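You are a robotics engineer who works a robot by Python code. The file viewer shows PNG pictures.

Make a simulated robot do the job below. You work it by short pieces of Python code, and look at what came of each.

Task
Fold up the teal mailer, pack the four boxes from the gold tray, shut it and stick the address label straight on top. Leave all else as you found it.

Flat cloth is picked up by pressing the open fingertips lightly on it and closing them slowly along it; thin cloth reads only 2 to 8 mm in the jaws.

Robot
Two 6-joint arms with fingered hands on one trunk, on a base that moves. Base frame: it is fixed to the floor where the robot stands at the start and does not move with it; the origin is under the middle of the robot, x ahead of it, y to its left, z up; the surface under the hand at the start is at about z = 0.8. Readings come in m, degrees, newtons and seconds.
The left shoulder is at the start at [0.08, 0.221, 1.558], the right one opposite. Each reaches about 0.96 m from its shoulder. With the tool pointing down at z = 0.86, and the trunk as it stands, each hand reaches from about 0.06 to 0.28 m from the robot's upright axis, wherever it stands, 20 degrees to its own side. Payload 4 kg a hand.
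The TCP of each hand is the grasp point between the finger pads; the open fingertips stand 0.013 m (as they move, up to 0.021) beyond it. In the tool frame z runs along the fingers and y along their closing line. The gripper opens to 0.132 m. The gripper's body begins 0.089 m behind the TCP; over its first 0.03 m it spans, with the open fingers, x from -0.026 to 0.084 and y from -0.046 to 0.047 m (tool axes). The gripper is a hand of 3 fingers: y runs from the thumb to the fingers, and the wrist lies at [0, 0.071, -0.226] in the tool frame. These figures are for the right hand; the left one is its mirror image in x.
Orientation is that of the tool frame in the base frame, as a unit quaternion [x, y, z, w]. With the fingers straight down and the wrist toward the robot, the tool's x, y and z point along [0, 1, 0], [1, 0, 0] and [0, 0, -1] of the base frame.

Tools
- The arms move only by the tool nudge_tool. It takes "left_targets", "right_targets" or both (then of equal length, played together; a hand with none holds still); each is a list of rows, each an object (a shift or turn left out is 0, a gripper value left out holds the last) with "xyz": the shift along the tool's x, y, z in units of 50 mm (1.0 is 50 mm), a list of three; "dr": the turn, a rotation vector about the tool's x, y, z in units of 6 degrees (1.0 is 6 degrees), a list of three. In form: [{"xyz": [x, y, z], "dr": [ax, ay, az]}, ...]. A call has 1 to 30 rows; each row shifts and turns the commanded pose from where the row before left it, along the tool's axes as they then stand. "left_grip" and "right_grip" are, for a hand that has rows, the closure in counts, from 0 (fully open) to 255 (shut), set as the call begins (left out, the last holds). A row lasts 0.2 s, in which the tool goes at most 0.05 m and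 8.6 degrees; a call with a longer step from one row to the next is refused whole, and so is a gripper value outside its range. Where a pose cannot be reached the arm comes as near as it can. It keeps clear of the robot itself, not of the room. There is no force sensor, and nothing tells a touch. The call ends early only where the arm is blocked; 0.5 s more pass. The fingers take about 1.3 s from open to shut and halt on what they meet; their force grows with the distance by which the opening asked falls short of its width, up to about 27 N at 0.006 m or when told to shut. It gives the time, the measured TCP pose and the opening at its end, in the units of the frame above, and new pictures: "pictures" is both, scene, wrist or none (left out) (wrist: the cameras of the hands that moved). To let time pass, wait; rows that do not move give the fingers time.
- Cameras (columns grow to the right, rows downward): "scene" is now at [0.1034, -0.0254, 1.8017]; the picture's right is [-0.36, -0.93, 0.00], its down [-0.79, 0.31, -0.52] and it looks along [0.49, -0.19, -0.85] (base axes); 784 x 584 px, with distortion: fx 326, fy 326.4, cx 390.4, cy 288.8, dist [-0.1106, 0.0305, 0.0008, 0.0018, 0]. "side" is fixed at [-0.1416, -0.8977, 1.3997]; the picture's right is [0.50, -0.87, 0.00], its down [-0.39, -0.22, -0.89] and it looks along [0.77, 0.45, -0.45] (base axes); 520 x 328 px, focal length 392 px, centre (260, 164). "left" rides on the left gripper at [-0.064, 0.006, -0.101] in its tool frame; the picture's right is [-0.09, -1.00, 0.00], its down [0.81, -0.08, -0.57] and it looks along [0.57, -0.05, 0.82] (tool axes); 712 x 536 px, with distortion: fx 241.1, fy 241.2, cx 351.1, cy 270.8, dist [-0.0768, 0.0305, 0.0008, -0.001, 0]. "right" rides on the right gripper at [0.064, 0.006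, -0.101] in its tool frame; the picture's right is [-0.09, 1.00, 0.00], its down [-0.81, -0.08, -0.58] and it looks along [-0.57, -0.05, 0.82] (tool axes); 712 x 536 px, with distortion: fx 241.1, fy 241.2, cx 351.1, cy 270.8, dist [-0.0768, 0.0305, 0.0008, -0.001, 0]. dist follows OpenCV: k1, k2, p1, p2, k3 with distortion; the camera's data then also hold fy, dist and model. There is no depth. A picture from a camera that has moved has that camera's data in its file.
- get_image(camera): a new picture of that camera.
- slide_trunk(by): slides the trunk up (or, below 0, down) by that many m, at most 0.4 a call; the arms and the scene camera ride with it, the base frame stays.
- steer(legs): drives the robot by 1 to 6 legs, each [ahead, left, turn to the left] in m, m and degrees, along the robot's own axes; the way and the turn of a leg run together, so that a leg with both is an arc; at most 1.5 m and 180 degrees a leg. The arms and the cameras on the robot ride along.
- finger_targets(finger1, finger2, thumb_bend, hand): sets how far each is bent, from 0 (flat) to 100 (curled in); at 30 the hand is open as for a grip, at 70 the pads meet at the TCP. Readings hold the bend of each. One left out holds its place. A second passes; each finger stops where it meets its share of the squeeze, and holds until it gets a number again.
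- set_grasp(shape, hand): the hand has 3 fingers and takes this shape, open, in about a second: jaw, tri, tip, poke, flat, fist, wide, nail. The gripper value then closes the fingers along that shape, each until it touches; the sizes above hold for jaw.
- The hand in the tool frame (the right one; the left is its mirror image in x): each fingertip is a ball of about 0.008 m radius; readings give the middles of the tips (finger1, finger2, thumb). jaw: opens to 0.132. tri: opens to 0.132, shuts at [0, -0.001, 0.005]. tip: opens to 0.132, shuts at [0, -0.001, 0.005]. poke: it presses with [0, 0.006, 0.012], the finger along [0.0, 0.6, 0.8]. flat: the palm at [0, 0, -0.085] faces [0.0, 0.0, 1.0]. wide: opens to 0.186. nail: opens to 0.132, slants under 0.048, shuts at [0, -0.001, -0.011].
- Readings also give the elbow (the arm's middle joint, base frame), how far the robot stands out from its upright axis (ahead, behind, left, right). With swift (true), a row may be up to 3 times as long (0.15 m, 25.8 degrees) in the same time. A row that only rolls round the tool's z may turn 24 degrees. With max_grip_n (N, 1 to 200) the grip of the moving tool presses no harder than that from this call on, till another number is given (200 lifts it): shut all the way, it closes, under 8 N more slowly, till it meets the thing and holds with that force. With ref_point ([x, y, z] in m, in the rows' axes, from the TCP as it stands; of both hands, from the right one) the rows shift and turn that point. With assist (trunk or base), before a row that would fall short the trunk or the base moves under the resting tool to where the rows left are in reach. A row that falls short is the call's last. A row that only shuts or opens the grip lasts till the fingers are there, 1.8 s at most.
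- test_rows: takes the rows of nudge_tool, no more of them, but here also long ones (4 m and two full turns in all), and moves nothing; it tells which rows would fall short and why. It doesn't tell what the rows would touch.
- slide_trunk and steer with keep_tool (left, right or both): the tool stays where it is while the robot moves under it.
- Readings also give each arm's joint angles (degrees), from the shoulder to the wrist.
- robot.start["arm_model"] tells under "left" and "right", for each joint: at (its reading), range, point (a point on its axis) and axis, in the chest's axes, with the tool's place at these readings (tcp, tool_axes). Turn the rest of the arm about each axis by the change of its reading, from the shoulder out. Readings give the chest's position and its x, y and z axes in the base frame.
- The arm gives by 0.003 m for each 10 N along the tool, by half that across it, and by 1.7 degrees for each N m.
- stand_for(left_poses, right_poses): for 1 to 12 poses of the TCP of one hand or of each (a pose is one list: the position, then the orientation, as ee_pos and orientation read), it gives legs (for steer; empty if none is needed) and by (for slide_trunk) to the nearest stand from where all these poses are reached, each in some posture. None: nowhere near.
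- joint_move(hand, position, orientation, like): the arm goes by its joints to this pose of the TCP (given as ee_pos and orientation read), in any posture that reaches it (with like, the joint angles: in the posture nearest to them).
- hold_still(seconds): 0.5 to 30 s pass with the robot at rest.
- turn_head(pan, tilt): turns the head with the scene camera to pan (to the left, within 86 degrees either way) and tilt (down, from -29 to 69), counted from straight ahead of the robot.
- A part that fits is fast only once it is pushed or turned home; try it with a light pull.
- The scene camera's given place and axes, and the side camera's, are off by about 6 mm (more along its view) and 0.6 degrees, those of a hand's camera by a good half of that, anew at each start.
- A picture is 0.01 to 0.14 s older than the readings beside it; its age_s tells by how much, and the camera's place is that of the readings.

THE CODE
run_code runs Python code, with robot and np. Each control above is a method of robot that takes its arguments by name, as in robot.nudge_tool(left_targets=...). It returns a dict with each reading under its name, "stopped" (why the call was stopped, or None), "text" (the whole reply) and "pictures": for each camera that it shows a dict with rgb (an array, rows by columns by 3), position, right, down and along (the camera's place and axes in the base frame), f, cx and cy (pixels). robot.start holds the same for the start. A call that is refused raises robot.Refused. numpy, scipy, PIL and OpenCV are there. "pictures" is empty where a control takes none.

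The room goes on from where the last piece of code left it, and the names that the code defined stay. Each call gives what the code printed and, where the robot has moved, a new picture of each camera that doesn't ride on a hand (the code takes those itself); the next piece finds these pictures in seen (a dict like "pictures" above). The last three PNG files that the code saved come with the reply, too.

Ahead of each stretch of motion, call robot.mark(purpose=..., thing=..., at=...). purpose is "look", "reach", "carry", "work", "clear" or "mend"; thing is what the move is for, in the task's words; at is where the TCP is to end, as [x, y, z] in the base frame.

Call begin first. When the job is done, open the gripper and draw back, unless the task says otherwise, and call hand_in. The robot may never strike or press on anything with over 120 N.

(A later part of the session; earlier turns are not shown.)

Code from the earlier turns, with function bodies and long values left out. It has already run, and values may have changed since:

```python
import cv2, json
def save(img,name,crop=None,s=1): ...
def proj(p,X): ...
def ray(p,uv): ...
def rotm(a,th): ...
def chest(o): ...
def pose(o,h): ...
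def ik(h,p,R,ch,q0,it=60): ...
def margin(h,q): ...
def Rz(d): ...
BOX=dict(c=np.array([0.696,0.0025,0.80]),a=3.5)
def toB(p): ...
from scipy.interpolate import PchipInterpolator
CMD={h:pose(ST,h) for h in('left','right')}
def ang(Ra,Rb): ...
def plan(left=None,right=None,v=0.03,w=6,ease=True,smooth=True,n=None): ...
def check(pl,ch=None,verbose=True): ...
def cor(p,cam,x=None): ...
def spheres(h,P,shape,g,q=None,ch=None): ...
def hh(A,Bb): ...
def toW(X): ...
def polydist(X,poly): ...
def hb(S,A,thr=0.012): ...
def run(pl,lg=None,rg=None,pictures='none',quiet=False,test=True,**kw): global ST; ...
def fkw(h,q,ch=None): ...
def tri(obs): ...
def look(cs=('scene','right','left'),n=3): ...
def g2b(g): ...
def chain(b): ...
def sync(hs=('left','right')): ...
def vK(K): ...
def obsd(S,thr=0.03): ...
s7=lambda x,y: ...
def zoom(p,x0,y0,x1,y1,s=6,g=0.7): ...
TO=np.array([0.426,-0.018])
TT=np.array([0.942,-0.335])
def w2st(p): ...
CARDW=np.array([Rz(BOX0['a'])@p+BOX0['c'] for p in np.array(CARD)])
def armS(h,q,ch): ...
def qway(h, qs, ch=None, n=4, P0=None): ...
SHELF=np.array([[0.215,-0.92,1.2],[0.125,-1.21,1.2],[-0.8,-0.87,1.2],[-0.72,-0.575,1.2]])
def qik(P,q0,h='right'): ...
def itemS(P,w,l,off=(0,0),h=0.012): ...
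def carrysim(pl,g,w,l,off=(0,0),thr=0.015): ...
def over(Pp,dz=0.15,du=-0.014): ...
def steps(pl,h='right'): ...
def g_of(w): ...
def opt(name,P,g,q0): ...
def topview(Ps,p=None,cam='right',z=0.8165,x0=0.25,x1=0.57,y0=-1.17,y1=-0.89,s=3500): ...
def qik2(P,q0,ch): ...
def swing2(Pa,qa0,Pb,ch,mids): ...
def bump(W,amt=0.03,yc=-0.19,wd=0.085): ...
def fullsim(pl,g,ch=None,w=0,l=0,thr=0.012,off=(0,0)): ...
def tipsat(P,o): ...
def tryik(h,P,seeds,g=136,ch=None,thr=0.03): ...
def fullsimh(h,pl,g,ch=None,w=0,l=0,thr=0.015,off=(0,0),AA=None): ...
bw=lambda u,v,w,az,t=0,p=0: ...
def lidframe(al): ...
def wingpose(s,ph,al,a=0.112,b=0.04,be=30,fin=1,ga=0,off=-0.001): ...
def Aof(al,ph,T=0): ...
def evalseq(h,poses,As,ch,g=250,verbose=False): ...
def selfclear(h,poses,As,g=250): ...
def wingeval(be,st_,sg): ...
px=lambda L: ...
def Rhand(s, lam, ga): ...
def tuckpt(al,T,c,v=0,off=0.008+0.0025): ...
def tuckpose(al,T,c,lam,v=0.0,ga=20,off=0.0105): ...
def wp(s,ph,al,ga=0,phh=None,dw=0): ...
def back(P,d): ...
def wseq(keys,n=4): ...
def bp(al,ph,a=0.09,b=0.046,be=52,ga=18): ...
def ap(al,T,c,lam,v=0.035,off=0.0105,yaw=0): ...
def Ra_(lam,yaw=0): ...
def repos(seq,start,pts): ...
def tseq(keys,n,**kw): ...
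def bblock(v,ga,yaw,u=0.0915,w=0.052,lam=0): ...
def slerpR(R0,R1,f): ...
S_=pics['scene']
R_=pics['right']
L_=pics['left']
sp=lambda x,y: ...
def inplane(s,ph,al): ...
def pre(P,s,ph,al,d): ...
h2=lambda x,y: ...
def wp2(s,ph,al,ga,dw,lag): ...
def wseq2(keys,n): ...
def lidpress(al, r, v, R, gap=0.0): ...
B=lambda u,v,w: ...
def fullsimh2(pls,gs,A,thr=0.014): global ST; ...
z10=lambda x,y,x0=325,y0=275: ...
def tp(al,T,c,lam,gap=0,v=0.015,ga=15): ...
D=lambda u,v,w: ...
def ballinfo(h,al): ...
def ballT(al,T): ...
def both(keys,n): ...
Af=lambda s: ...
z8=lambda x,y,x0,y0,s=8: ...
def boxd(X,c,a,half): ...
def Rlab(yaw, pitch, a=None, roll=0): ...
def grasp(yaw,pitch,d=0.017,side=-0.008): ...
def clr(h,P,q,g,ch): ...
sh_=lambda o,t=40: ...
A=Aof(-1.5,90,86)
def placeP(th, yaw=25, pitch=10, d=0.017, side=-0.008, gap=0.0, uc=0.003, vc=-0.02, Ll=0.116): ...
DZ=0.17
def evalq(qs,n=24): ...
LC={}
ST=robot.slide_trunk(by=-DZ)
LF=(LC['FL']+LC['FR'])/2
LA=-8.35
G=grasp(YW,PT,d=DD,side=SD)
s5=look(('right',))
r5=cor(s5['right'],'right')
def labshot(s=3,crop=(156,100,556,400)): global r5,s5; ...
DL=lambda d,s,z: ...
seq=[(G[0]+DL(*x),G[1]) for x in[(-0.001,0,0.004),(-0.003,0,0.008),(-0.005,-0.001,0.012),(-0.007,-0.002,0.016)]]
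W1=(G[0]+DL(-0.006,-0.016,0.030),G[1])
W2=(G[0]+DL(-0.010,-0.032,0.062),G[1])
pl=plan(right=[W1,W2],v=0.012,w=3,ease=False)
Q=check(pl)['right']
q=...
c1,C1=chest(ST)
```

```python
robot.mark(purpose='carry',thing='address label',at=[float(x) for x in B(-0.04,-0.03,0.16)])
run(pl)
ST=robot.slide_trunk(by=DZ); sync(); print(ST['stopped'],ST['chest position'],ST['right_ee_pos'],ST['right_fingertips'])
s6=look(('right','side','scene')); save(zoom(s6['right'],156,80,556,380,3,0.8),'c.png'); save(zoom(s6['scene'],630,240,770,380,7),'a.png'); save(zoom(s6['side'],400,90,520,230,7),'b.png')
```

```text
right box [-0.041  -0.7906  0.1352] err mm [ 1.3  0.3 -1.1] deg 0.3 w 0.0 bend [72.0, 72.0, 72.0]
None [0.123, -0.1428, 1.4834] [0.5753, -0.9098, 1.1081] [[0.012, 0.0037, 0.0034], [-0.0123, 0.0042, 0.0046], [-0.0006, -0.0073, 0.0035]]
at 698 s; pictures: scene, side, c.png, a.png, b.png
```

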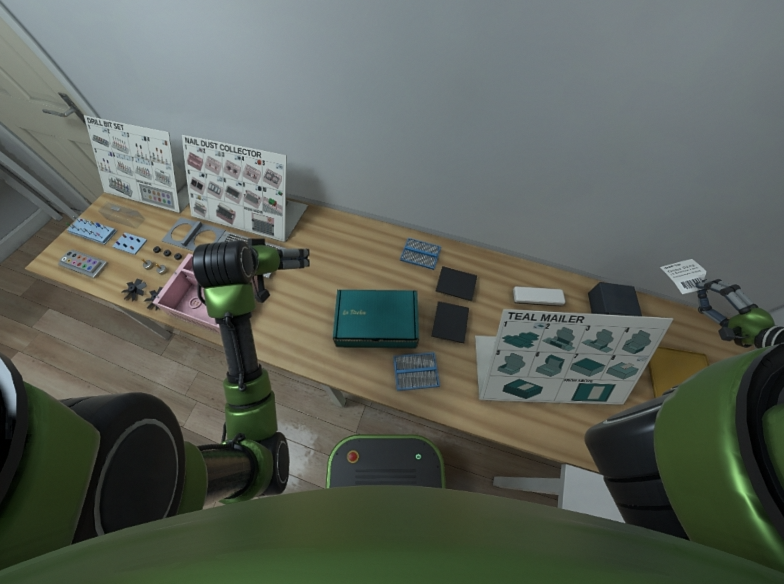

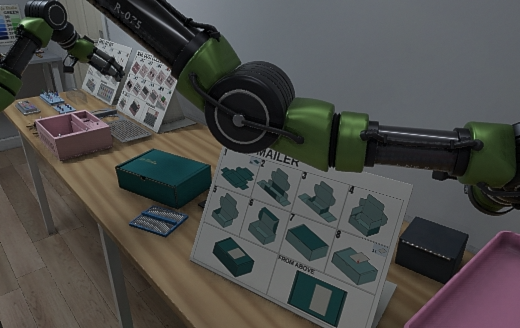

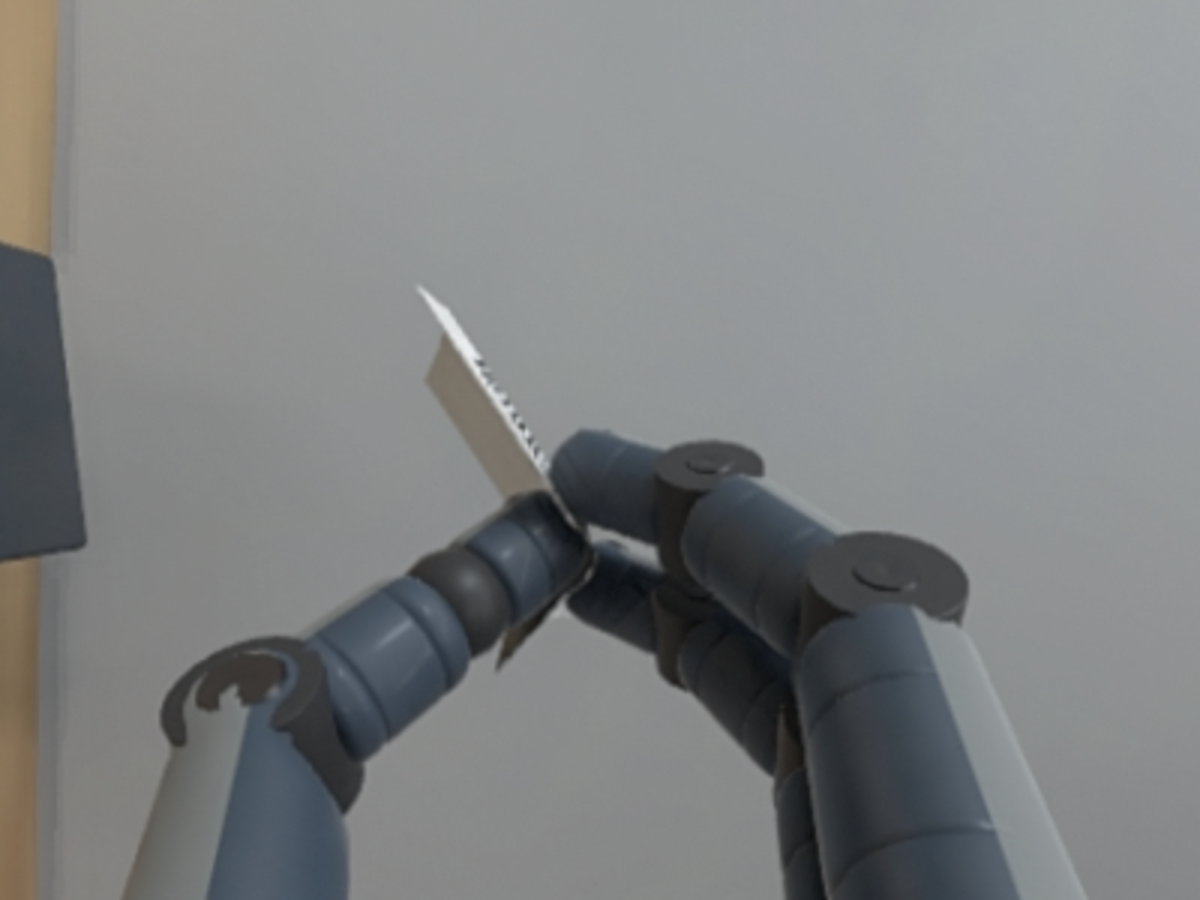

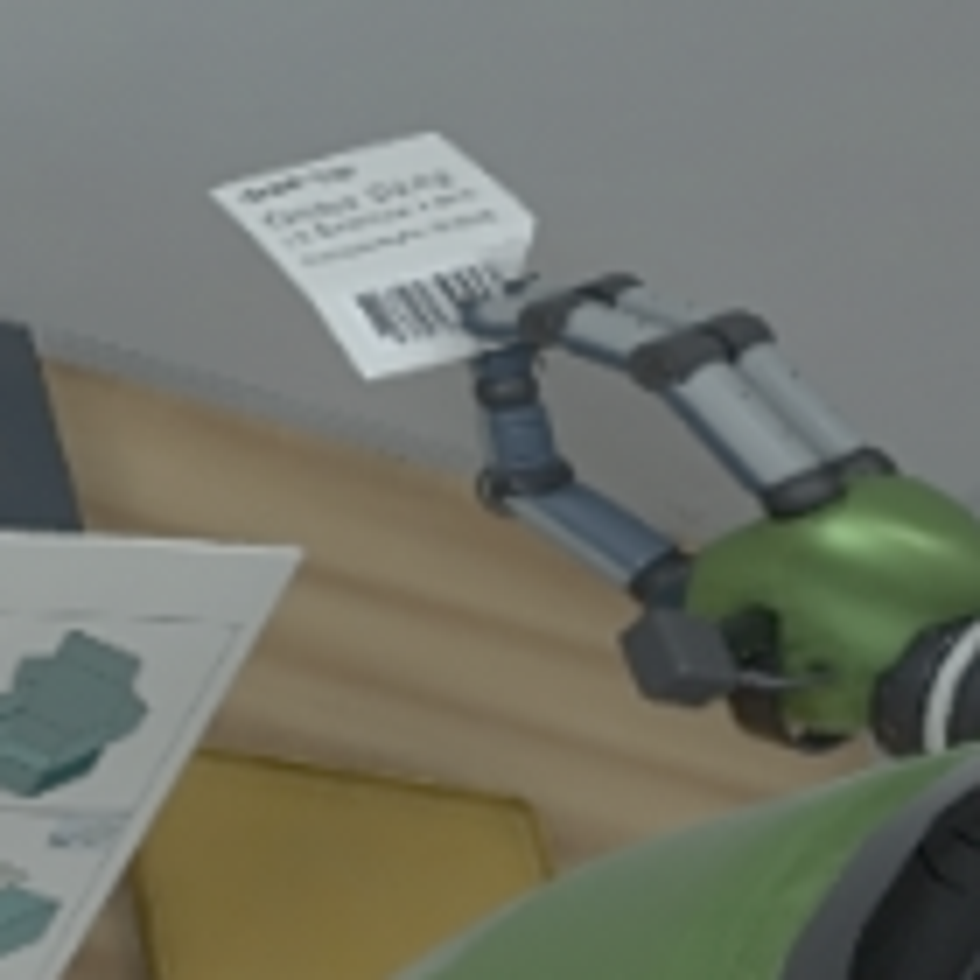

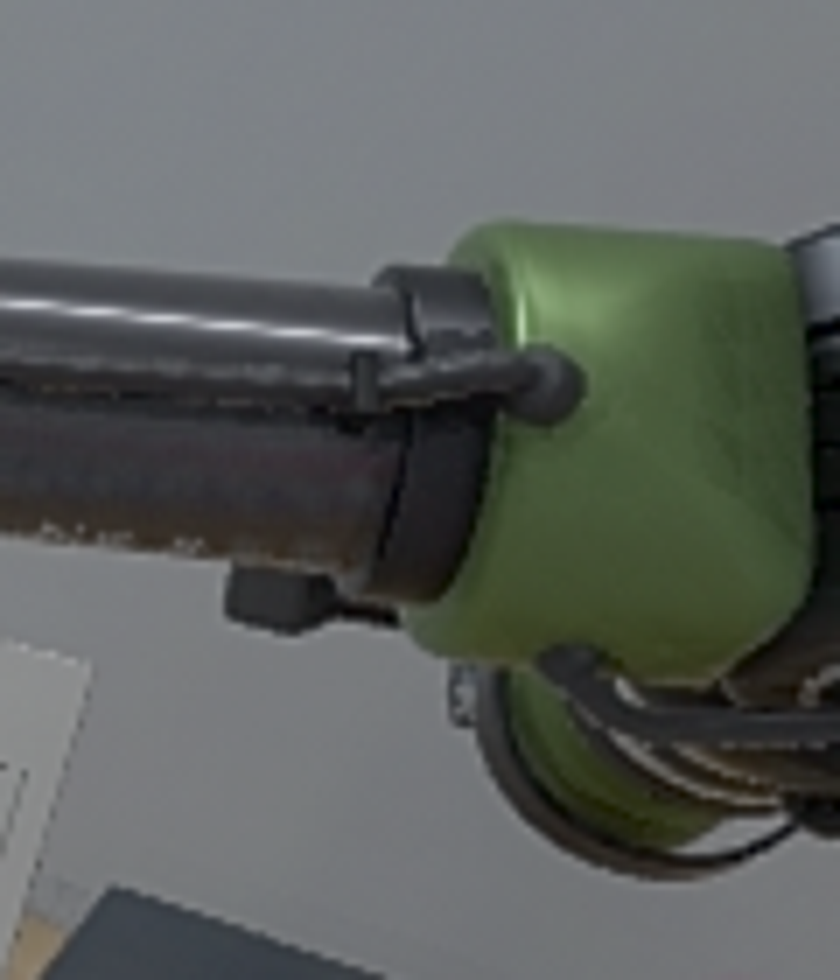

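```python
r6=cor(s6['right'],'right'); c6=cor(s6['scene'],'scene'); p6,R6=pose(ST,'right')
zs=lambda x,y:z8(x,y,630,240,7); zr=lambda x,y:z8(x,y,156,80,3)
FL,e1=tri([(r6,zr(417,285)),(c6,zs(366,379))]); RL,e2=tri([(r6,zr(426,379)),(c6,zs(210,192))]); print(e1,e2,np.linalg.norm(FL-RL))
t,v=ray(c6,[zs(433,132)]); ss=np.linspace(0.5,1.5,4000); X=t+ss[:,None]*v[0]; d=np.abs(np.linalg.norm(X-RL,axis=1)-0.076)+np.abs(np.linalg.norm(X-FL,axis=1)-np.hypot(0.076,0.114)); RR=X[d.argmin()]; print(d.min())
for nm,x in(('FL',FL),('RL',RL),('RR',RR)): print(nm,((x-p6)@R6).round(4),((x-p6)@Rz(LA)).round(4))
n=np.cross(RR-RL,RL-FL); n/=np.linalg.norm(n); print('normal',(n@Rz(LA)).round(3),(n@R6).round(3))
print((proj(r6,RR).ravel()-[156,80])*3)
```

```text
[np.float64(0.7), np.float64(0.1)] [np.float64(0.1), np.float64(0.0)] 0.11247847276394567
0.000555705291047176
FL [ 0.0439 -0.0173  0.0075] [-0.0145  0.0418 -0.0182]
RL [-0.0046 -0.0442  0.1053] [ 0.091   0.039  -0.0572]
RR [-0.0697 -0.0102  0.0838] [ 0.1041 -0.0269 -0.0206]
normal [0.31  0.507 0.804] [0.319 0.861 0.395]
[557.42547875 585.58941409]
at 698 s; pictures: none, as the robot has not moved
```

```python
LT={k:(x-p6)@R6 for k,x in(('FL',FL),('RL',RL),('RR',RR))}
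def labframe(LT):
    tv=LT['RL']-LT['RR']; tv/=np.linalg.norm(tv); a=LT['RL']-LT['FL']; a-=tv*(a@tv); a/=np.linalg.norm(a)
    return (LT['RL']+LT['RR'])/2,np.c_[a,tv,np.cross(a,tv)]
def placeP(th,gap,uf=0.057,vc=-0.02):
    o,F=labframe(LT); R=Rz(BOX['a'])@rotm((0,1,0),np.radians(th))@F.T
    return (B(uf,vc,0.0755+gap)-R@o,R)
def labpts(P):
    o,F=labframe(LT); a,b=np.meshgrid(np.linspace(-0.114,0,9),np.linspace(-0.038,0.038,7))
    return (o+np.c_[a.ravel(),b.ravel(),0*a.ravel()]@F.T)@P[1].T+P[0]
ch=chest(ST)
for th in(30,35,40,45):
    P=placeP(th,0); q,e=ik('right',*P,ch,np.array([-20,-15,0,110,10,-50,20.]),300)
    b=hb(spheres('right',P,'jaw',(72,72),q),A,0.04); b.pop('table',0)
    print(th,toB(P[0]).round(3),'e%.3f m%.0f'%(e,margin('right',q)),q.round(0),sh_(b),sh_(clr('right',P,q,250,ch),80))
def Rl2(lam,ga): return Rhand(1,lam,ga)@np.diag([-1.,-1,1])
def tips(g):
    b=g2b(g); f=chain(b)[-1]; return np.array([[0.012,f[0],f[1]],[-0.012,f[0],f[1]],[0,-f[0]-0.001,f[1]-0.001]])
def lpress(u,v,w,lam,g,ga=0):
    R=Rl2(lam,ga); o=tips(g)@R.T; i=np.argmin(o[:2,2]); mid=(o[i]+o[2])/2; mid[2]=min(o[i,2],o[2,2])
    return (B(u,v,w+0.008)-mid,R)
P=placeP(35,0); qr=qik(P,np.array([-20,-15,0,110,10,-50,20.])); Sr=spheres('right',P,'jaw',(72,72),qr)
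for lam in(0,5,10,15):
    Pl=lpress(0.047,-0.02,0.0755,lam,180); q,e=ik('left',*Pl,ch,np.array([-25,20,0,75,-20,-95,100.]),300)
    Sl=spheres('left',Pl,'jaw',180,q); m=np.array([n not in('f12','f22','th2') for n in Sl[2]])
    print(lam,'e%.3f m%.0f'%(e,margin('left',q)),q.round(0),hh(Sl,Sr),(tips(180)@Pl[1].T)[:,2].round(4),toB(tips(180)@Pl[1].T+Pl[0]).round(3).tolist())
print(ST['left_joint angles'])
```

```text
30 [-0.035 -0.027  0.126] e0.000 m45 [-33. -21.   0.  99.  11. -28.  25.] {F: (13, th0), L: (22, th0), T: (22, th0)} {}
35 [-0.03  -0.027  0.134] e0.000 m44 [-32. -20.   0. 103.  14. -37.  25.] {F: (25, th0), L: (32, th0), T: (32, th0)} {}
40 [-0.025 -0.027  0.141] e0.000 m41 [-30. -19.   0. 106.  16. -46.  25.] {F: (37, th0)} {}
45 [-0.019 -0.027  0.148] e0.000 m39 [-28. -17.   0. 108.  18. -55.  26.] {} {}
0 e0.000 m34 [-17.  19.   0.  73.  39. -81. 104.] (0.0614, 'f20', 'f12') [-0.005 -0.005 -0.004] [[0.041, 0.008, 0.084], [0.065, 0.008, 0.084], [0.053, -0.048, 0.085]]
5 e0.000 m37 [-17.  16.   0.  78.  38. -78. 102.] (0.0532, 'palm', 'f11') [-0.006  -0.0039 -0.004 ] [[0.041, 0.008, 0.084], [0.065, 0.008, 0.086], [0.053, -0.048, 0.086]]
10 e0.000 m40 [-18.  13.   0.  82.  36. -75. 101.] (0.044, 'palm', 'f11') [-0.007  -0.0028 -0.0039] [[0.041, 0.008, 0.084], [0.065, 0.008, 0.088], [0.053, -0.048, 0.087]]
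15 e0.000 m44 [-19.  10.   0.  85.  35. -71.  98.] (0.0347, 'palm', 'f11') [-0.0079 -0.0017 -0.0039] [[0.041, 0.008, 0.084], [0.065, 0.008, 0.09], [0.053, -0.048, 0.088]]
[7.1, -2.1, 0.0, 132.7, -0.4, -92.1, -95.8]
at 698 s; pictures: none, as the robot has not moved
```

```python
PH=placeP(31,0.022); qH=qik(PH,np.array([-32,-20,0,103,14,-37,25.]))
q0=np.array(ST['right_joint angles']); print(q0,qH.round(0))
def evall(qs,n=40):
    qs=np.array(qs,float); d=np.r_[0,np.cumsum(np.abs(np.diff(qs,axis=0)).max(1))]; f=PchipInterpolator(d,qs); mn={}; X=[]; Rr=[]
    for t in np.linspace(0,d[-1],n):
        q=f(t); P=fkw('right',q); X.append(P[0]); Rr.append(P[1]); o=clr('right',P,q,250,ch); o.pop('disp'); Lp=labpts(P)
        o['labcard']=(int(1000*polydist(Lp,CARDW).min()),''); o['labwall']=(int(1000*(0.60-max(w2st(x)[1] for x in Lp))),'')
        o['lablid']=(int(1000*(Lp[:,2].min()-0.879)),'')
        for k,v in o.items():
            if k not in mn or v[0]<mn[k][0]: mn[k]=v
    X=np.array(X); return np.linalg.norm(np.diff(X,axis=0),axis=1).sum(),sum(ang(a,b) for a,b in zip(Rr[:-1],Rr[1:])),X,mn
for m1 in([50,24,0,104,40,-92,-50],[50,22,0,110,42,-95,-45],[52,20,0,112,45,-100,-42]):
  for m2 in([5,-2,0,134,28,-70,0],[8,-4,0,138,32,-75,0],[5,2,0,132,30,-70,0]):
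    L,an,X,mn=evall([q0,m1,m2,qH]); print(m1,m2,'L%.2f an%.0f zmax%.2f'%(L,an,X[:,2].max()),sh_(mn,70))
```

```text
[ 73.9  44.9   0.   45.6  42.9 -91.6 -91.3] [-33. -22.   0. 104.  10. -33.  26.]
[50, 24, 0, 104, 40, -92, -50] [5, -2, 0, 134, 28, -70, 0] L1.14 an80 zmax1.32 {shelfA: (59, arm), labcard: (66, ), labwall: (-20, ), lablid: (22, )}
[50, 24, 0, 104, 40, -92, -50] [8, -4, 0, 138, 32, -75, 0] L1.13 an80 zmax1.32 {shelfA: (59, arm), labcard: (66, ), labwall: (-21, ), lablid: (22, )}
[50, 24, 0, 104, 40, -92, -50] [5, 2, 0, 132, 30, -70, 0] L1.17 an85 zmax1.34 {shelfA: (59, arm), labcard: (66, ), labwall: (-19, ), lablid: (22, )}
[50, 22, 0, 110, 42, -95, -45] [5, -2, 0, 134, 28, -70, 0] L1.15 an80 zmax1.32 {shelfA: (59, arm), labcard: (66, ), labwall: (-2, ), lablid: (22, )}
[50, 22, 0, 110, 42, -95, -45] [8, -4, 0, 138, 32, -75, 0] L1.14 an79 zmax1.32 {shelfA: (59, arm), labcard: (66, ), labwall: (-4, ), lablid: (22, )}
[50, 22, 0, 110, 42, -95, -45] [5, 2, 0, 132, 30, -70, 0] L1.18 an84 zmax1.34 {shelfA: (59, arm), labcard: (66, ), labwall: (0, ), lablid: (22, )}
[52, 20, 0, 112, 45, -100, -42] [5, -2, 0, 134, 28, -70, 0] L1.13 an71 zmax1.31 {shelfA: (59, arm), labcard: (66, ), labwall: (21, ), lablid: (22, )}
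[52, 20, 0, 112, 45, -100, -42] [8, -4, 0, 138, 32, -75, 0] L1.12 an70 zmax1.31 {shelfA: (59, arm), labcard: (66, ), labwall: (19, ), lablid: (22, )}
[52, 20, 0, 112, 45, -100, -42] [5, 2, 0, 132, 30, -70, 0] L1.16 an75 zmax1.33 {shelfA: (59, arm), labcard: (66, ), labwall: (23, ), lablid: (22, )}
at 698 s; pictures: none, as the robot has not moved
```

```python
from scipy.optimize import minimize
idx=[0,1,3,4,5,6]
def mk(x):
    a=np.zeros(7); b=np.zeros(7); a[idx]=x[:6]; b[idx]=x[6:]; return np.array([q0,a,b,qH])
def cost(x):
    qs=mk(x); d=np.r_[0,np.cumsum(np.abs(np.diff(qs,axis=0)).max(1))]; f=PchipInterpolator(d,qs); X=[];Rr=[];pen=0
    for j,t in enumerate(np.linspace(0,d[-1],16)):
        q=f(t); P=fkw('right',q,ch); X.append(P[0]); Rr.append(P[1]); Lp=labpts(P)[[0,4,8,27,31,35,54,58,62]]
        Hs=np.array([[0,0,0],[0,-0.045,-0.047],[0.064,0.006,-0.101],[0,-0.03,-0.1],[0,0,-0.15],[0,0.071,-0.226]])@P[1].T+P[0]; hr=np.array([.01,.014,.022,.02,.04,.055])
        pen+=max(0,0.065-(0.60-((Lp[:,:2]-TO)@TT).max()))**2+max(0,0.06-polydist(Lp,CARDW).min())**2+max(0,0.055-(polydist(Hs,CARDW)-hr).min())**2+max(0,(12-margin('right',q))/300)**2
        Xa,r=armS('right',q,ch); pen+=max(0,0.05-(polydist(Xa,CARDW)-r).min())**2+max(0,0.045-(polydist(Xa,SHELF)-r-0.02).min())**2
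    X=np.array(X); return np.linalg.norm(np.diff(X,axis=0),axis=1).sum()+0.002*sum(ang(a,b) for a,b in zip(Rr[:-1],Rr[1:]))+3000*pen
r_=minimize(cost,np.array([52,20,112,48,-100,-50,8,-4,130,45,-80,0.]),method='Powell',options=dict(maxfev=1500,xtol=0.5,ftol=1e-3))
qs=mk(r_.x); print(r_.fun,qs.round(0)); L,an,X,mn=evall(qs); print(L,an,X[::4].round(2).tolist(),sh_(mn,90))
```

```text
1.2306445843653544 [[  74.   45.    0.   46.   43.  -92.  -91.]
 [  67.   11.    0.  110.   49. -103.  -60.]
 [  27.  -14.    0.  131.   43.  -82.  -28.]
 [ -33.  -22.    0.  104.   10.  -33.   26.]]
0.9073689494175854 52.075244819139904 [[0.57, -0.91, 1.11], [0.57, -0.87, 1.15], [0.57, -0.82, 1.18], [0.58, -0.76, 1.19], [0.58, -0.69, 1.18], [0.62, -0.56, 1.18], [0.65, -0.42, 1.18], [0.66, -0.34, 1.16], [0.66, -0.26, 1.11], [0.63, -0.19, 1.03]] {shelfA: (59, arm), shelfH: (75, wrist), cardH: (51, palm), labcard: (66, ), labwall: (56, ), lablid: (22, )}
at 698 s; pictures: none, as the robot has not moved
```

```python
wq=qway('right',qs,n=6); wq[-1]=PH
pr=plan(right=wq,v=0.04,w=6,n=30)
LH=lpress(0.04,0.085,0.0755+0.075,4,185); qL0=np.array(ST['left_joint angles']); qLH=qik(LH,np.array([-8,15,0,88,45,-85,105.]),'left'); print(qLH.round(0),toB(LH[0]))
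R0=CMD['left'][1]; Rm0=R0; Rm1=LH[1]@np.diag([-1.,-1,1])
ss=np.arange(1,31)/30; ss=0.75*ss+0.25*(3*ss*ss-2*ss**3)
best=None
for sg in(1,-1):
    seq=[(CMD['left'][0]*(1-s)+LH[0]*s,slerpR(Rm0,Rm1,s)@rotm((0,0,1),sg*np.pi*s)) for s in ss]
    Qs=check({'left':seq})['left']
    if abs(Qs[-1][6]-qLH[6])<10: best=seq
pl={'right':pr['right'],'left':best}; print(steps(pl,'right'),steps(pl,'left')); Q=check(pl); ok=True
for i in range(30):
    Sl=spheres('left',pl['left'][i],'jaw',185,Q['left'][i]); Sr=spheres('right',pl['right'][i],'jaw',(72,72),Q['right'][i]); Lp=labpts(pl['right'][i])
    d=hh(Sl,Sr); bl=hb(Sl,A,0.03); br=hb(Sr,A,0.025); dl=hh(Sl,(Lp,np.zeros(len(Lp)),['lab']*len(Lp))); o=sh_(clr('right',pl['right'][i],Q['right'][i],250,ch),45)
    if d[0]<0.05 or bl or br or dl[0]<0.045 or o!='{}': print(i,d,dl,sh_(bl),sh_(br),o)
```

```text
[ -5.  13.   0.  94.  40. -97. 102.] [0.04567148 0.0855     0.1643249 ]
left rows 30 min margin 0 max err 0.3864 max joint step 8 end q [  -8.   26.    0.   82.   39.  -95. -172.]
left rows 30 min margin 0 max err 0.1759 max joint step 10 end q [ -5.  13.   0.  94.  40. -97. 102.]
(np.float64(0.0364), np.float64(3.2)) (np.float64(0.0065), np.float64(7.4))
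right rows 30 min margin 12 max err 0.0000 max joint step 8 end q [-33. -22.   0. 104.  10. -33.  26.]
left rows 30 min margin 0 max err 0.1759 max joint step 10 end q [ -5.  13.   0.  94.  40. -97. 102.]
at 698 s; pictures: none, as the robot has not moved
```

```python
wl=qway('left',[qL0,qLH],n=30); wl[-1]=LH
pll=plan(left=wl,v=0.04,w=7,n=30)
pl={'right':pr['right'],'left':pll['left']}; print(steps(pl,'right'),steps(pl,'left'),[toB(p[0]).round(2).tolist() for p in pl['left'][::5]]); Q=check(pl); ok=True
for i in range(30):
    Sl=spheres('left',pl['left'][i],'jaw',185,Q['left'][i]); Sr=spheres('right',pl['right'][i],'jaw',(72,72),Q['right'][i]); Lp=labpts(pl['right'][i])
    d=hh(Sl,Sr); bl=hb(Sl,A,0.03); bl.update(obsd(Sl)); br=hb(Sr,A,0.025); dl=hh(Sl,(Lp,np.zeros(len(Lp)),['lab']*len(Lp))); o=sh_(clr('right',pl['right'][i],Q['right'][i],250,ch),45)
    if d[0]<0.05 or bl or br or dl[0]<0.045 or o!='{}': print(i,d,dl,sh_(bl),sh_(br),o)
```

```text
(np.float64(0.0364), np.float64(3.2)) (np.float64(0.0131), np.float64(8.0)) [[0.02, 0.15, 0.32], [0.07, 0.13, 0.33], [0.11, 0.13, 0.32], [0.13, 0.14, 0.28], [0.12, 0.13, 0.22], [0.08, 0.11, 0.18]]
right rows 30 min margin 12 max err 0.0000 max joint step 8 end q [-33. -22.   0. 104.  10. -33.  26.]
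left rows 30 min margin 15 max err 0.0000 max joint step 8 end q [ -5.  13.   0.  94.  40. -97. 102.]
at 698 s; pictures: none, as the robot has not moved
```

```python
robot.mark(purpose='carry',thing='address label',at=[float(x) for x in PH[0]])
run(pl,lg=185)
def labshot2(crop=(325,265,435,365),tgt=True):
    global s7,S_,L_,R_
    s7=look(('scene','left','right','side'),4); S_,L_,R_=s7['scene'],s7['left'],s7['right']
    T=toW(np.array([[0.057,0.018,0.0755],[0.057,-0.058,0.0755],[-0.057,-0.058,0.071],[-0.057,0.018,0.071]]))
    def ov(p,cam,crop,s,g):
        im=zoom(p,*crop,s,g).copy(); q=cor(p,cam)
        for x in T:
            u=proj(q,x).ravel(); cv2.circle(im,tuple(np.round((u-crop[:2]+0.5)*s).astype(int)),4,(255,0,0),1)
        return im
    save(ov(S_,'scene',crop,10,0.8),'a.png'); save(ov(L_,'left',(0,0,712,536),2,0.8),'b.png'); save(ov(R_,'right',(0,0,712,536),2,0.8),'c.png')
labshot2(); print(ST['right_fingertips'])
```

```text
right box [-0.0335 -0.0254  0.1515] err mm [0.5 1.7 1.7] deg 0.3 w 0.0 bend [72.0, 72.0, 71.0]
left box [0.0451 0.0858 0.1665] err mm [-0.5  0.3  2.1] deg 0.2 w 0.0361 bend [59.0, 59.0, 59.0]
[[0.012, 0.0046, 0.0051], [-0.0121, 0.0026, 0.0046], [0.0002, -0.0069, 0.0028]]
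at 705 s; pictures: scene, side, a.png, b.png, c.png
```

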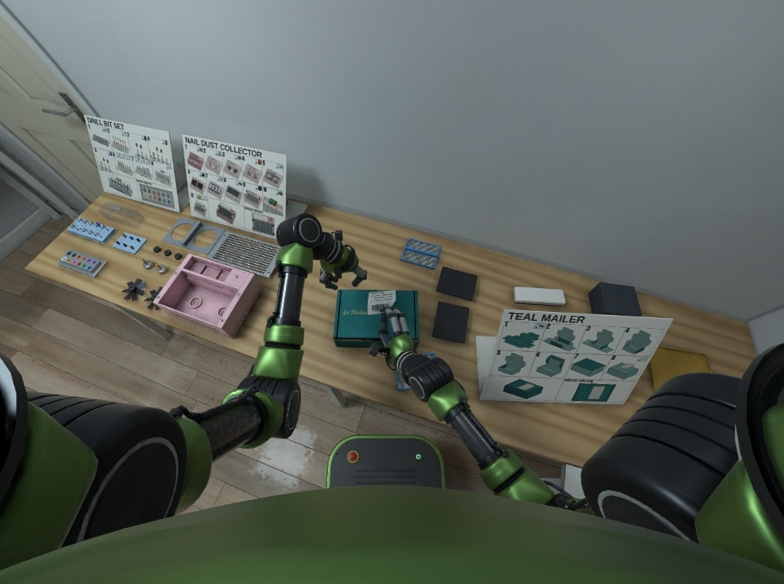

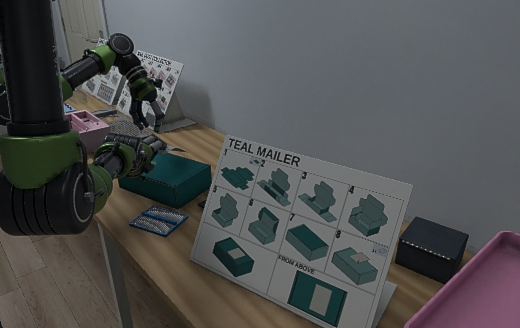

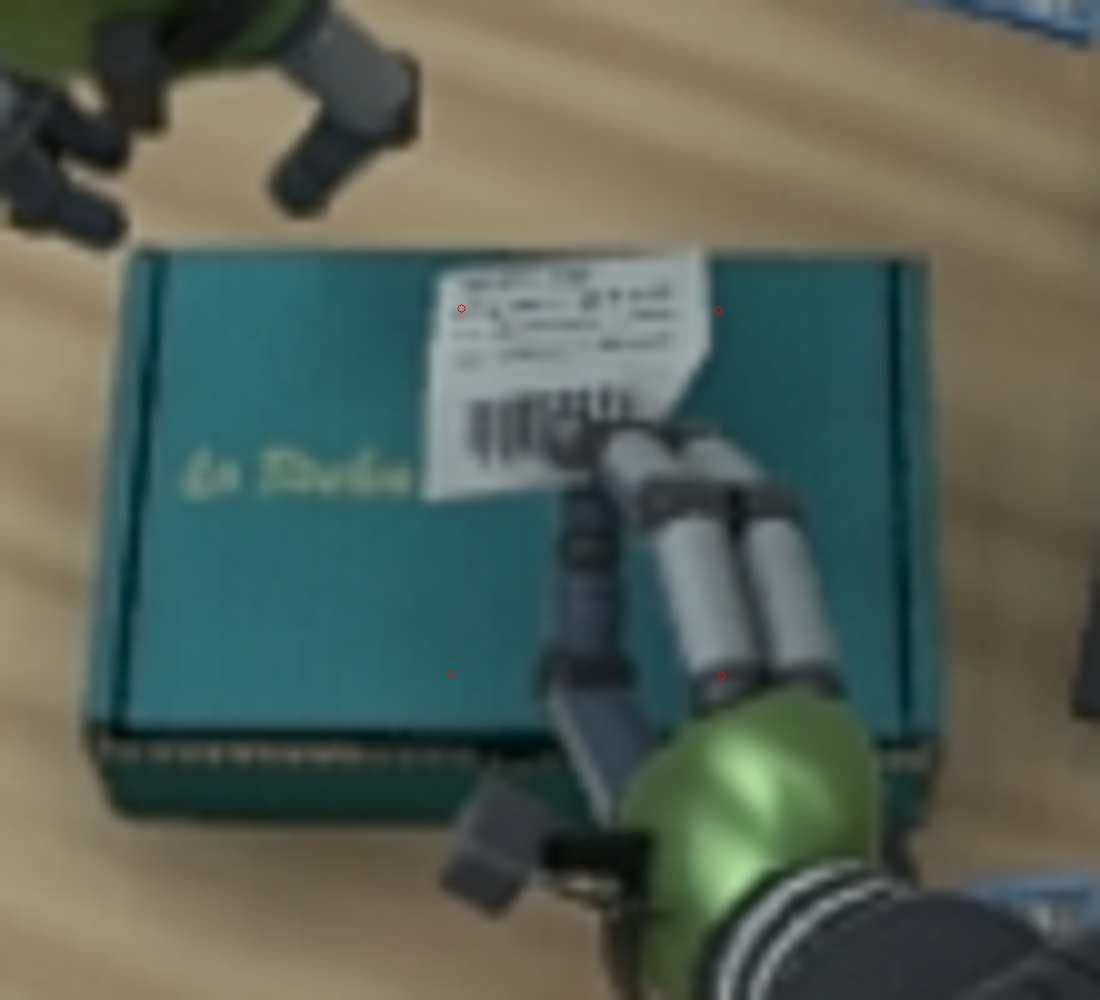

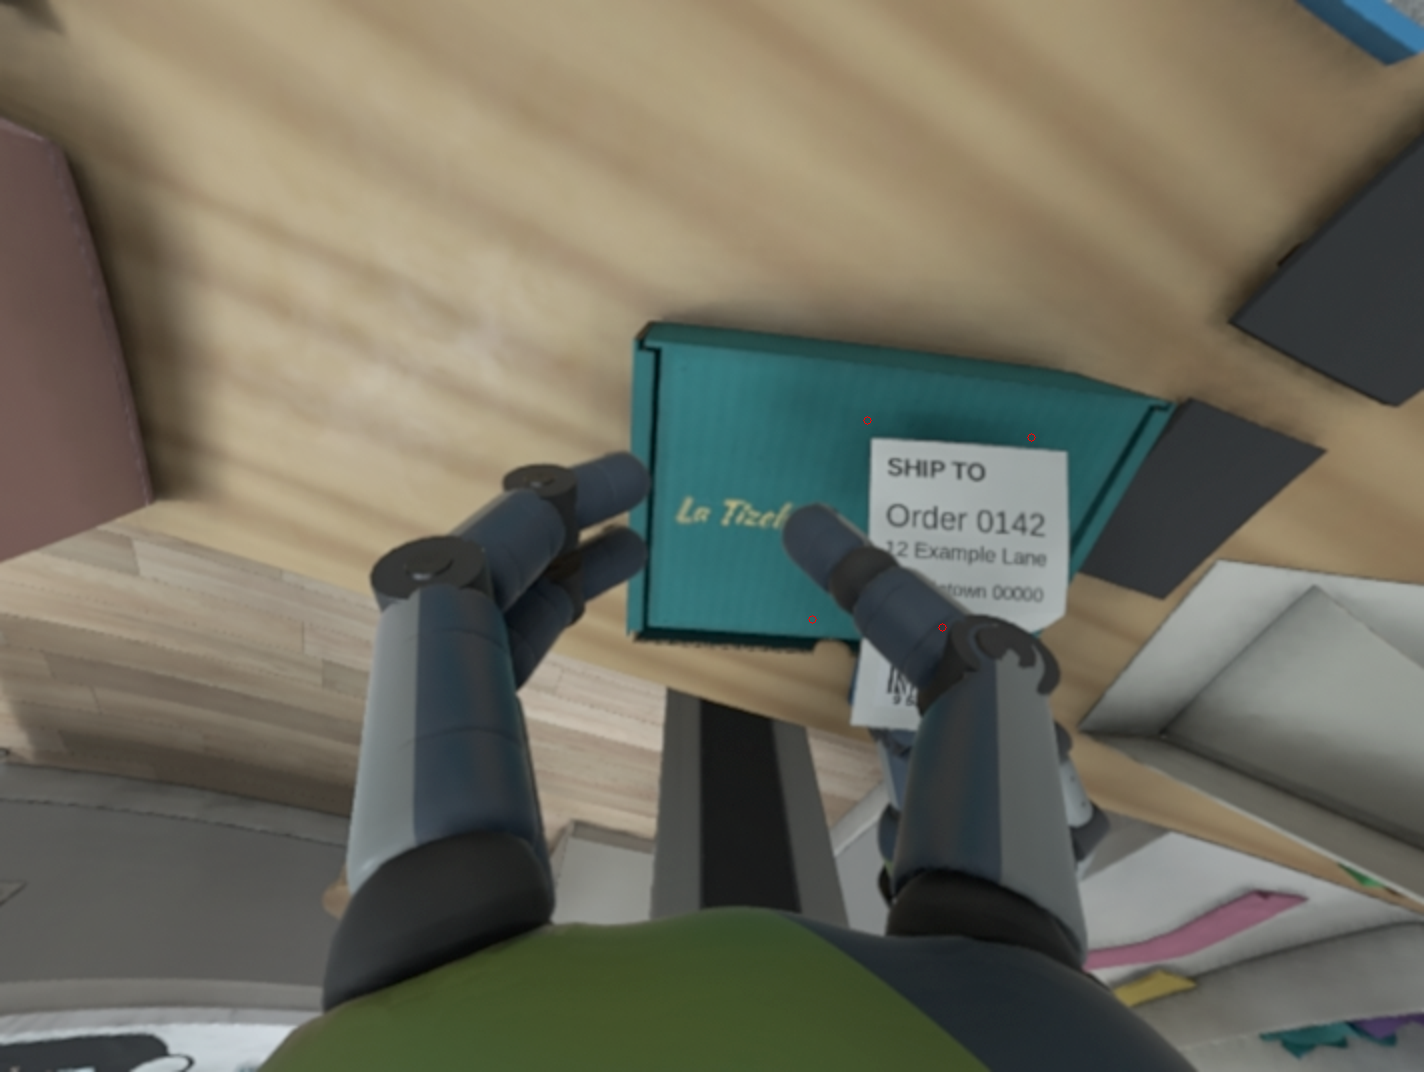

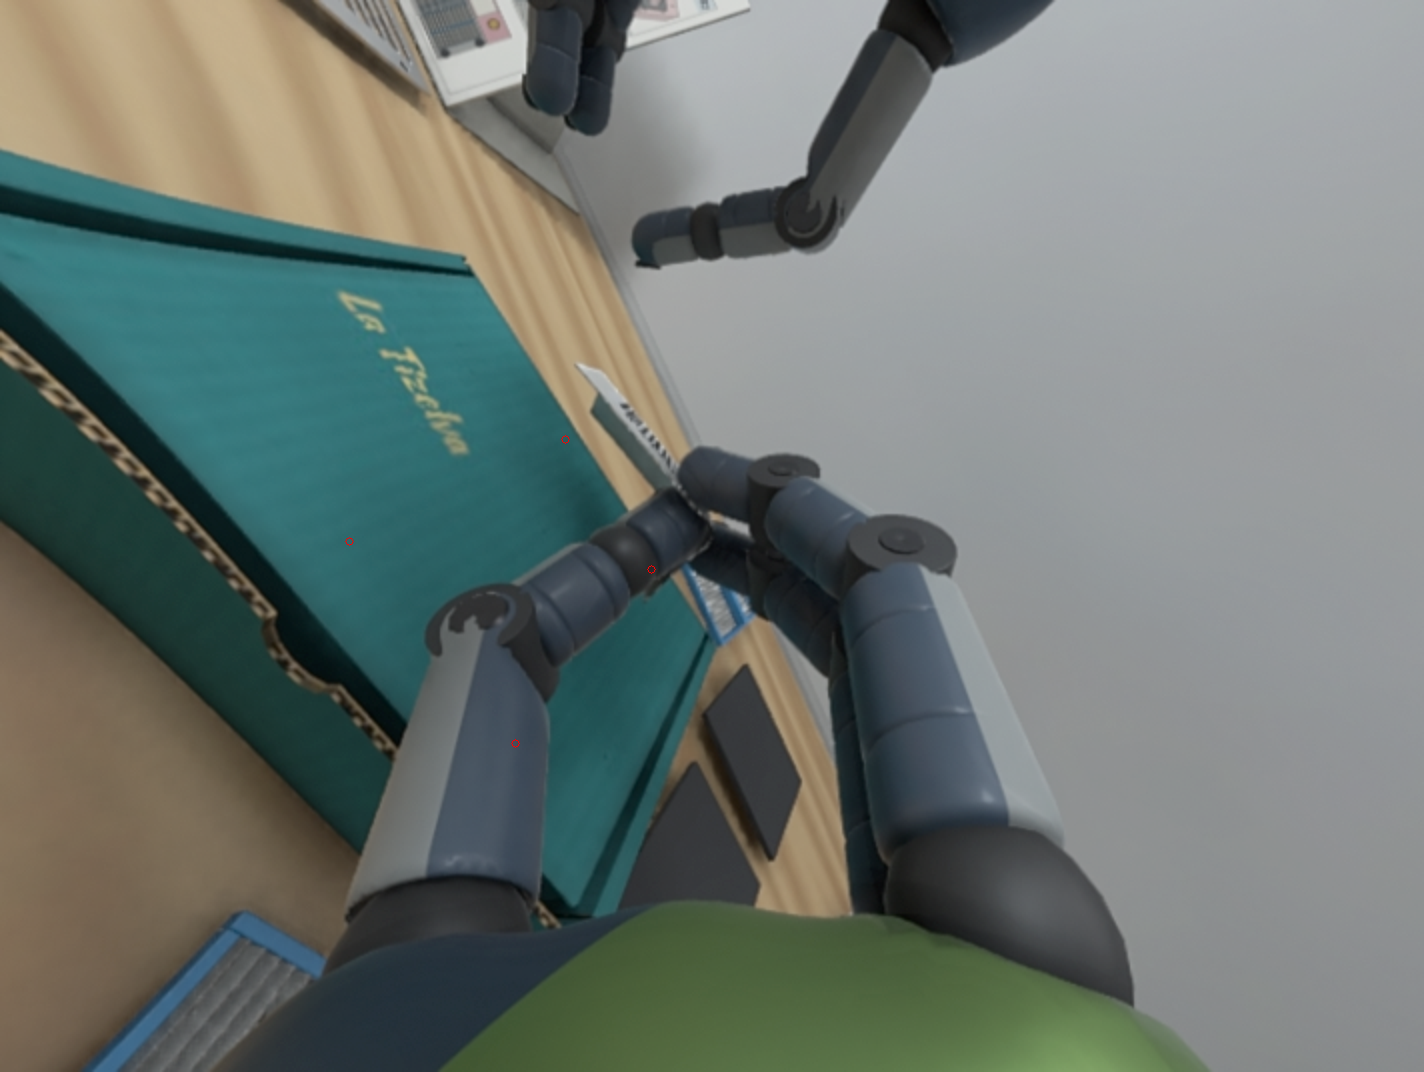

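```python
cS,cL,cR=cor(S_,'scene'),cor(L_,'left'),cor(R_,'right'); zz=lambda x,y:z10(x,y,325,265)
O={'RL':[(cS,zz(441,272)),(cL,h2(871,438)),(cR,h2(591,411))],'RR':[(cS,zz(701,249)),(cL,h2(1067,451))],'FL':[(cS,zz(422,500)),(cL,h2(851,724)),(cR,h2(575,362))],'kink':[(cS,zz(711,355)),(cL,h2(1066,613))],
'lidRL':[(cS,zz(167,252)),(cL,h2(660,347)),(cR,h2(470,275))],'lidRR':[(cS,zz(885,261)),(cL,h2(1152,407)),(cR,h2(706,637))],'lidFL':[(cS,zz(127,726)),(cL,h2(647,626))],'lidFR':[(cS,zz(897,737)),(cR,h2(562,906))]}
XW={}
for k,o in O.items():
    XW[k],e=tri(o); print(k,toB(XW[k]).round(4),np.round(e,1))
print(np.linalg.norm(XW['RL']-XW['RR']),np.linalg.norm(XW['RL']-XW['FL']))
save(zoom(L_,410,150,600,380,6,0.8),'b.png')
```

```text
RL [0.056  0.0222 0.0966] [0.4 0.9 1.2]
RR [ 0.0606 -0.0525  0.1052] [0.1 0.3]
FL [-0.0426  0.0213  0.1525] [0.3 0.5 1.7]
kink [ 0.0083 -0.0542  0.1392] [0.2 0.7]
lidRL [0.0775 0.1079 0.0695] [0.4 0.4 1.2]
lidRR [ 0.0744 -0.1107  0.0714] [0.9 0.2 2.3]
lidFL [-0.0725  0.1084  0.0676] [0.2 0.5]
lidFR [-0.0742 -0.1076  0.0634] [0.6 3. ]
0.07536015123231352 0.11332400599465156
at 705 s; pictures: b.png
```

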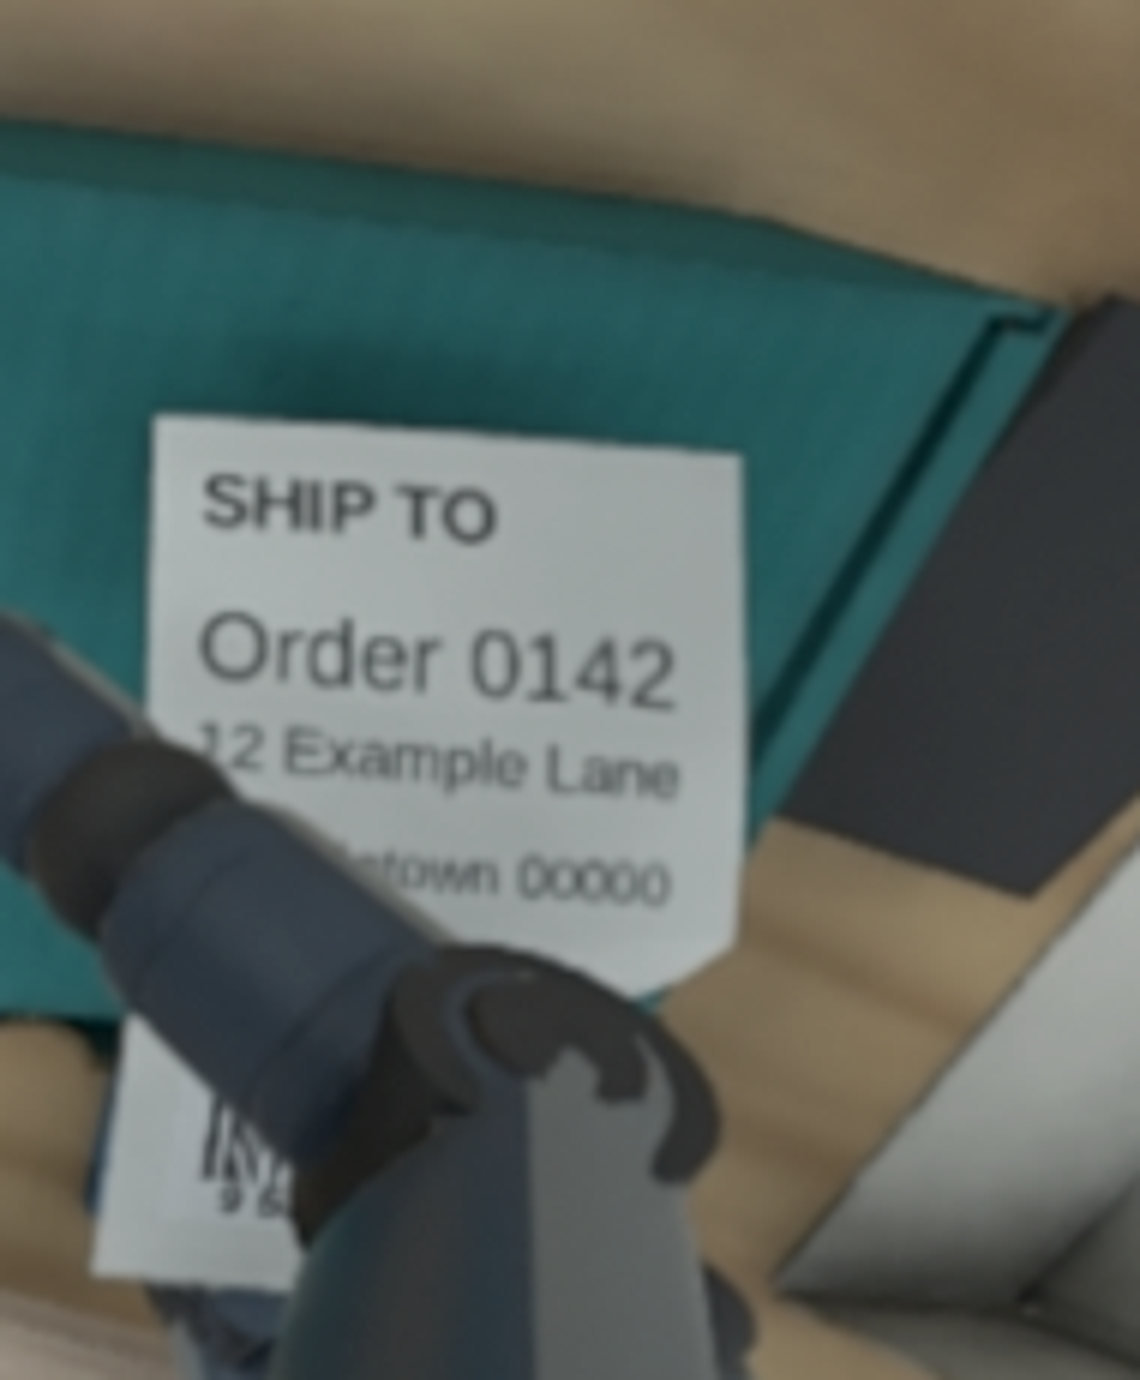

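```python
BOX['c']=toW(np.array([0.0012,-0.0004,0])); BOX['a']-=0.55
pr_,Rr_=pose(ST,'right'); LT={k:(XW[k]-pr_)@Rr_ for k in('FL','RL','RR')}; print({k:v.round(4).tolist() for k,v in LT.items()})
WL=lambda u:0.0702+0.030*u   # lid's top face
def placeP(th,gap,uf=0.057,vc=-0.02):
    o,F=labframe(LT); R=Rz(BOX['a'])@rotm((0,1,0),np.radians(th))@F.T
    return (B(uf,vc,WL(uf)+gap)-R@o,R)
err=pr_-CMD['right'][0]; print(err.round(4))
Pm=placeP(30,0.008); PD=placeP(30,-0.001); Pm=(Pm[0]-err*0.6,Pm[1]); PD=(PD[0]-err*0.6,PD[1])
print(toB(CMD['right'][0]),toB(PD[0]),ang(CMD['right'][1],PD[1]))
LA1=lpress(0.034,-0.02,WL(0.04)+0.042,0,185)
pl=plan(right=[Pm,PD],left=[LA1],n=8); print(steps(pl,'right'),steps(pl,'left')); Q=check(pl)
for i in range(8):
    Sl=spheres('left',pl['left'][i],'jaw',185,Q['left'][i]); Sr=spheres('right',pl['right'][i],'jaw',(72,72),Q['right'][i]); Lp=labpts(pl['right'][i])
    br=hb(Sr,A,0.025); print(i,hh(Sl,Sr),hh(Sl,(Lp,np.zeros(len(Lp)),['lab']*len(Lp))),sh_(br),toB(Lp)[:,2].min().round(4))
print(toB(tips(185)@LA1[1].T+LA1[0]).round(4))
```

```text
{'FL': [0.0419, -0.022, 0.0045], 'RL': [-0.0041, -0.0476, 0.1049], 'RR': [-0.0643, -0.0058, 0.087]}
[0.0005 0.0017 0.0017]
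[-0.03493459 -0.02701404  0.14977371] [-0.03524307 -0.03128868  0.12016852] 7.68301800156912
(np.float64(0.005), np.float64(1.4)) (np.float64(0.0167), np.float64(0.6))
left rows 8 min margin 19 max err 0.0001 max joint step 2 end q [-17.  18.   0.  82.  38. -87. 108.]
right rows 8 min margin 43 max err 0.0001 max joint step 2 end q [-33. -20.   0.  97.  15. -23.  28.]
0 (0.0769, 'th1', 'f12') (0.049, 'th2', 'lab') {} 0.0944
1 (0.0699, 'th1', 'f12') (0.041, 'th2', 'lab') {} 0.0932
2 (0.0634, 'th1', 'f12') (0.0349, 'th2', 'lab') {} 0.0908
3 (0.0586, 'th1', 'f12') (0.0316, 'th2', 'lab') {} 0.0875
4 (0.0567, 'th1', 'f12') (0.0294, 'th2', 'lab') {F: (23, th0)} 0.0836
5 (0.0561, 'th2', 'f22') (0.0242, 'f22', 'lab') {F: (19, th0)} 0.0796
6 (0.0538, 'th2', 'f22') (0.0221, 'f22', 'lab') {F: (14, th0), L: (23, th0), T: (23, th0)} 0.0747
7 (0.0522, 'f22', 'f12') (0.023, 'f22', 'lab') {F: (10, th0), L: (19, th1), T: (19, th1)} 0.0699
[[ 0.028   0.0066  0.1214]
 [ 0.052   0.0066  0.1214]
 [ 0.04   -0.0466  0.1224]]
at 705 s; pictures: none, as the robot has not moved
```

```python
robot.mark(purpose='carry',thing='address label',at=[float(x) for x in PD[0]])
run(pl)
def labshot2(crop=(325,265,435,365),lc=(156,80,596,410),rc=(156,80,556,380)):
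    global s7,S_,L_,R_,cS,cL,cR
    s7=look(('scene','left','right','side'),4); S_,L_,R_=s7['scene'],s7['left'],s7['right']; cS,cL,cR=cor(S_,'scene'),cor(L_,'left'),cor(R_,'right')
    T=toW(np.array([[u,v,WL(u)] for u,v in((0.057,0.018),(0.057,-0.058),(-0.057,-0.058),(-0.057,0.018))]))
    def ov(p,cam,crop,s,g):
        im=zoom(p,*crop,s,g).copy(); q=cor(p,cam)
        for x in T:
            u=proj(q,x).ravel(); cv2.circle(im,tuple(np.round((u-crop[:2]+0.5)*s).astype(int)),4,(255,0,0),1)
        return im
    save(ov(S_,'scene',crop,10,0.8),'a.png'); save(ov(L_,'left',lc,3,0.8),'b.png'); save(ov(R_,'right',rc,3,0.8),'c.png')
labshot2()
```

```text
left box [ 0.0391 -0.0201  0.126 ] err mm [-0.9 -0.6 -0.4] deg 0.2 w 0.0361 bend [59.0, 59.0, 59.0]
right box [-0.0372 -0.0317  0.122 ] err mm [-2.  -0.4  1.8] deg 0.3 w 0.0 bend [72.0, 72.0, 71.0]
at 708 s; pictures: scene, side, a.png, b.png, c.png
```

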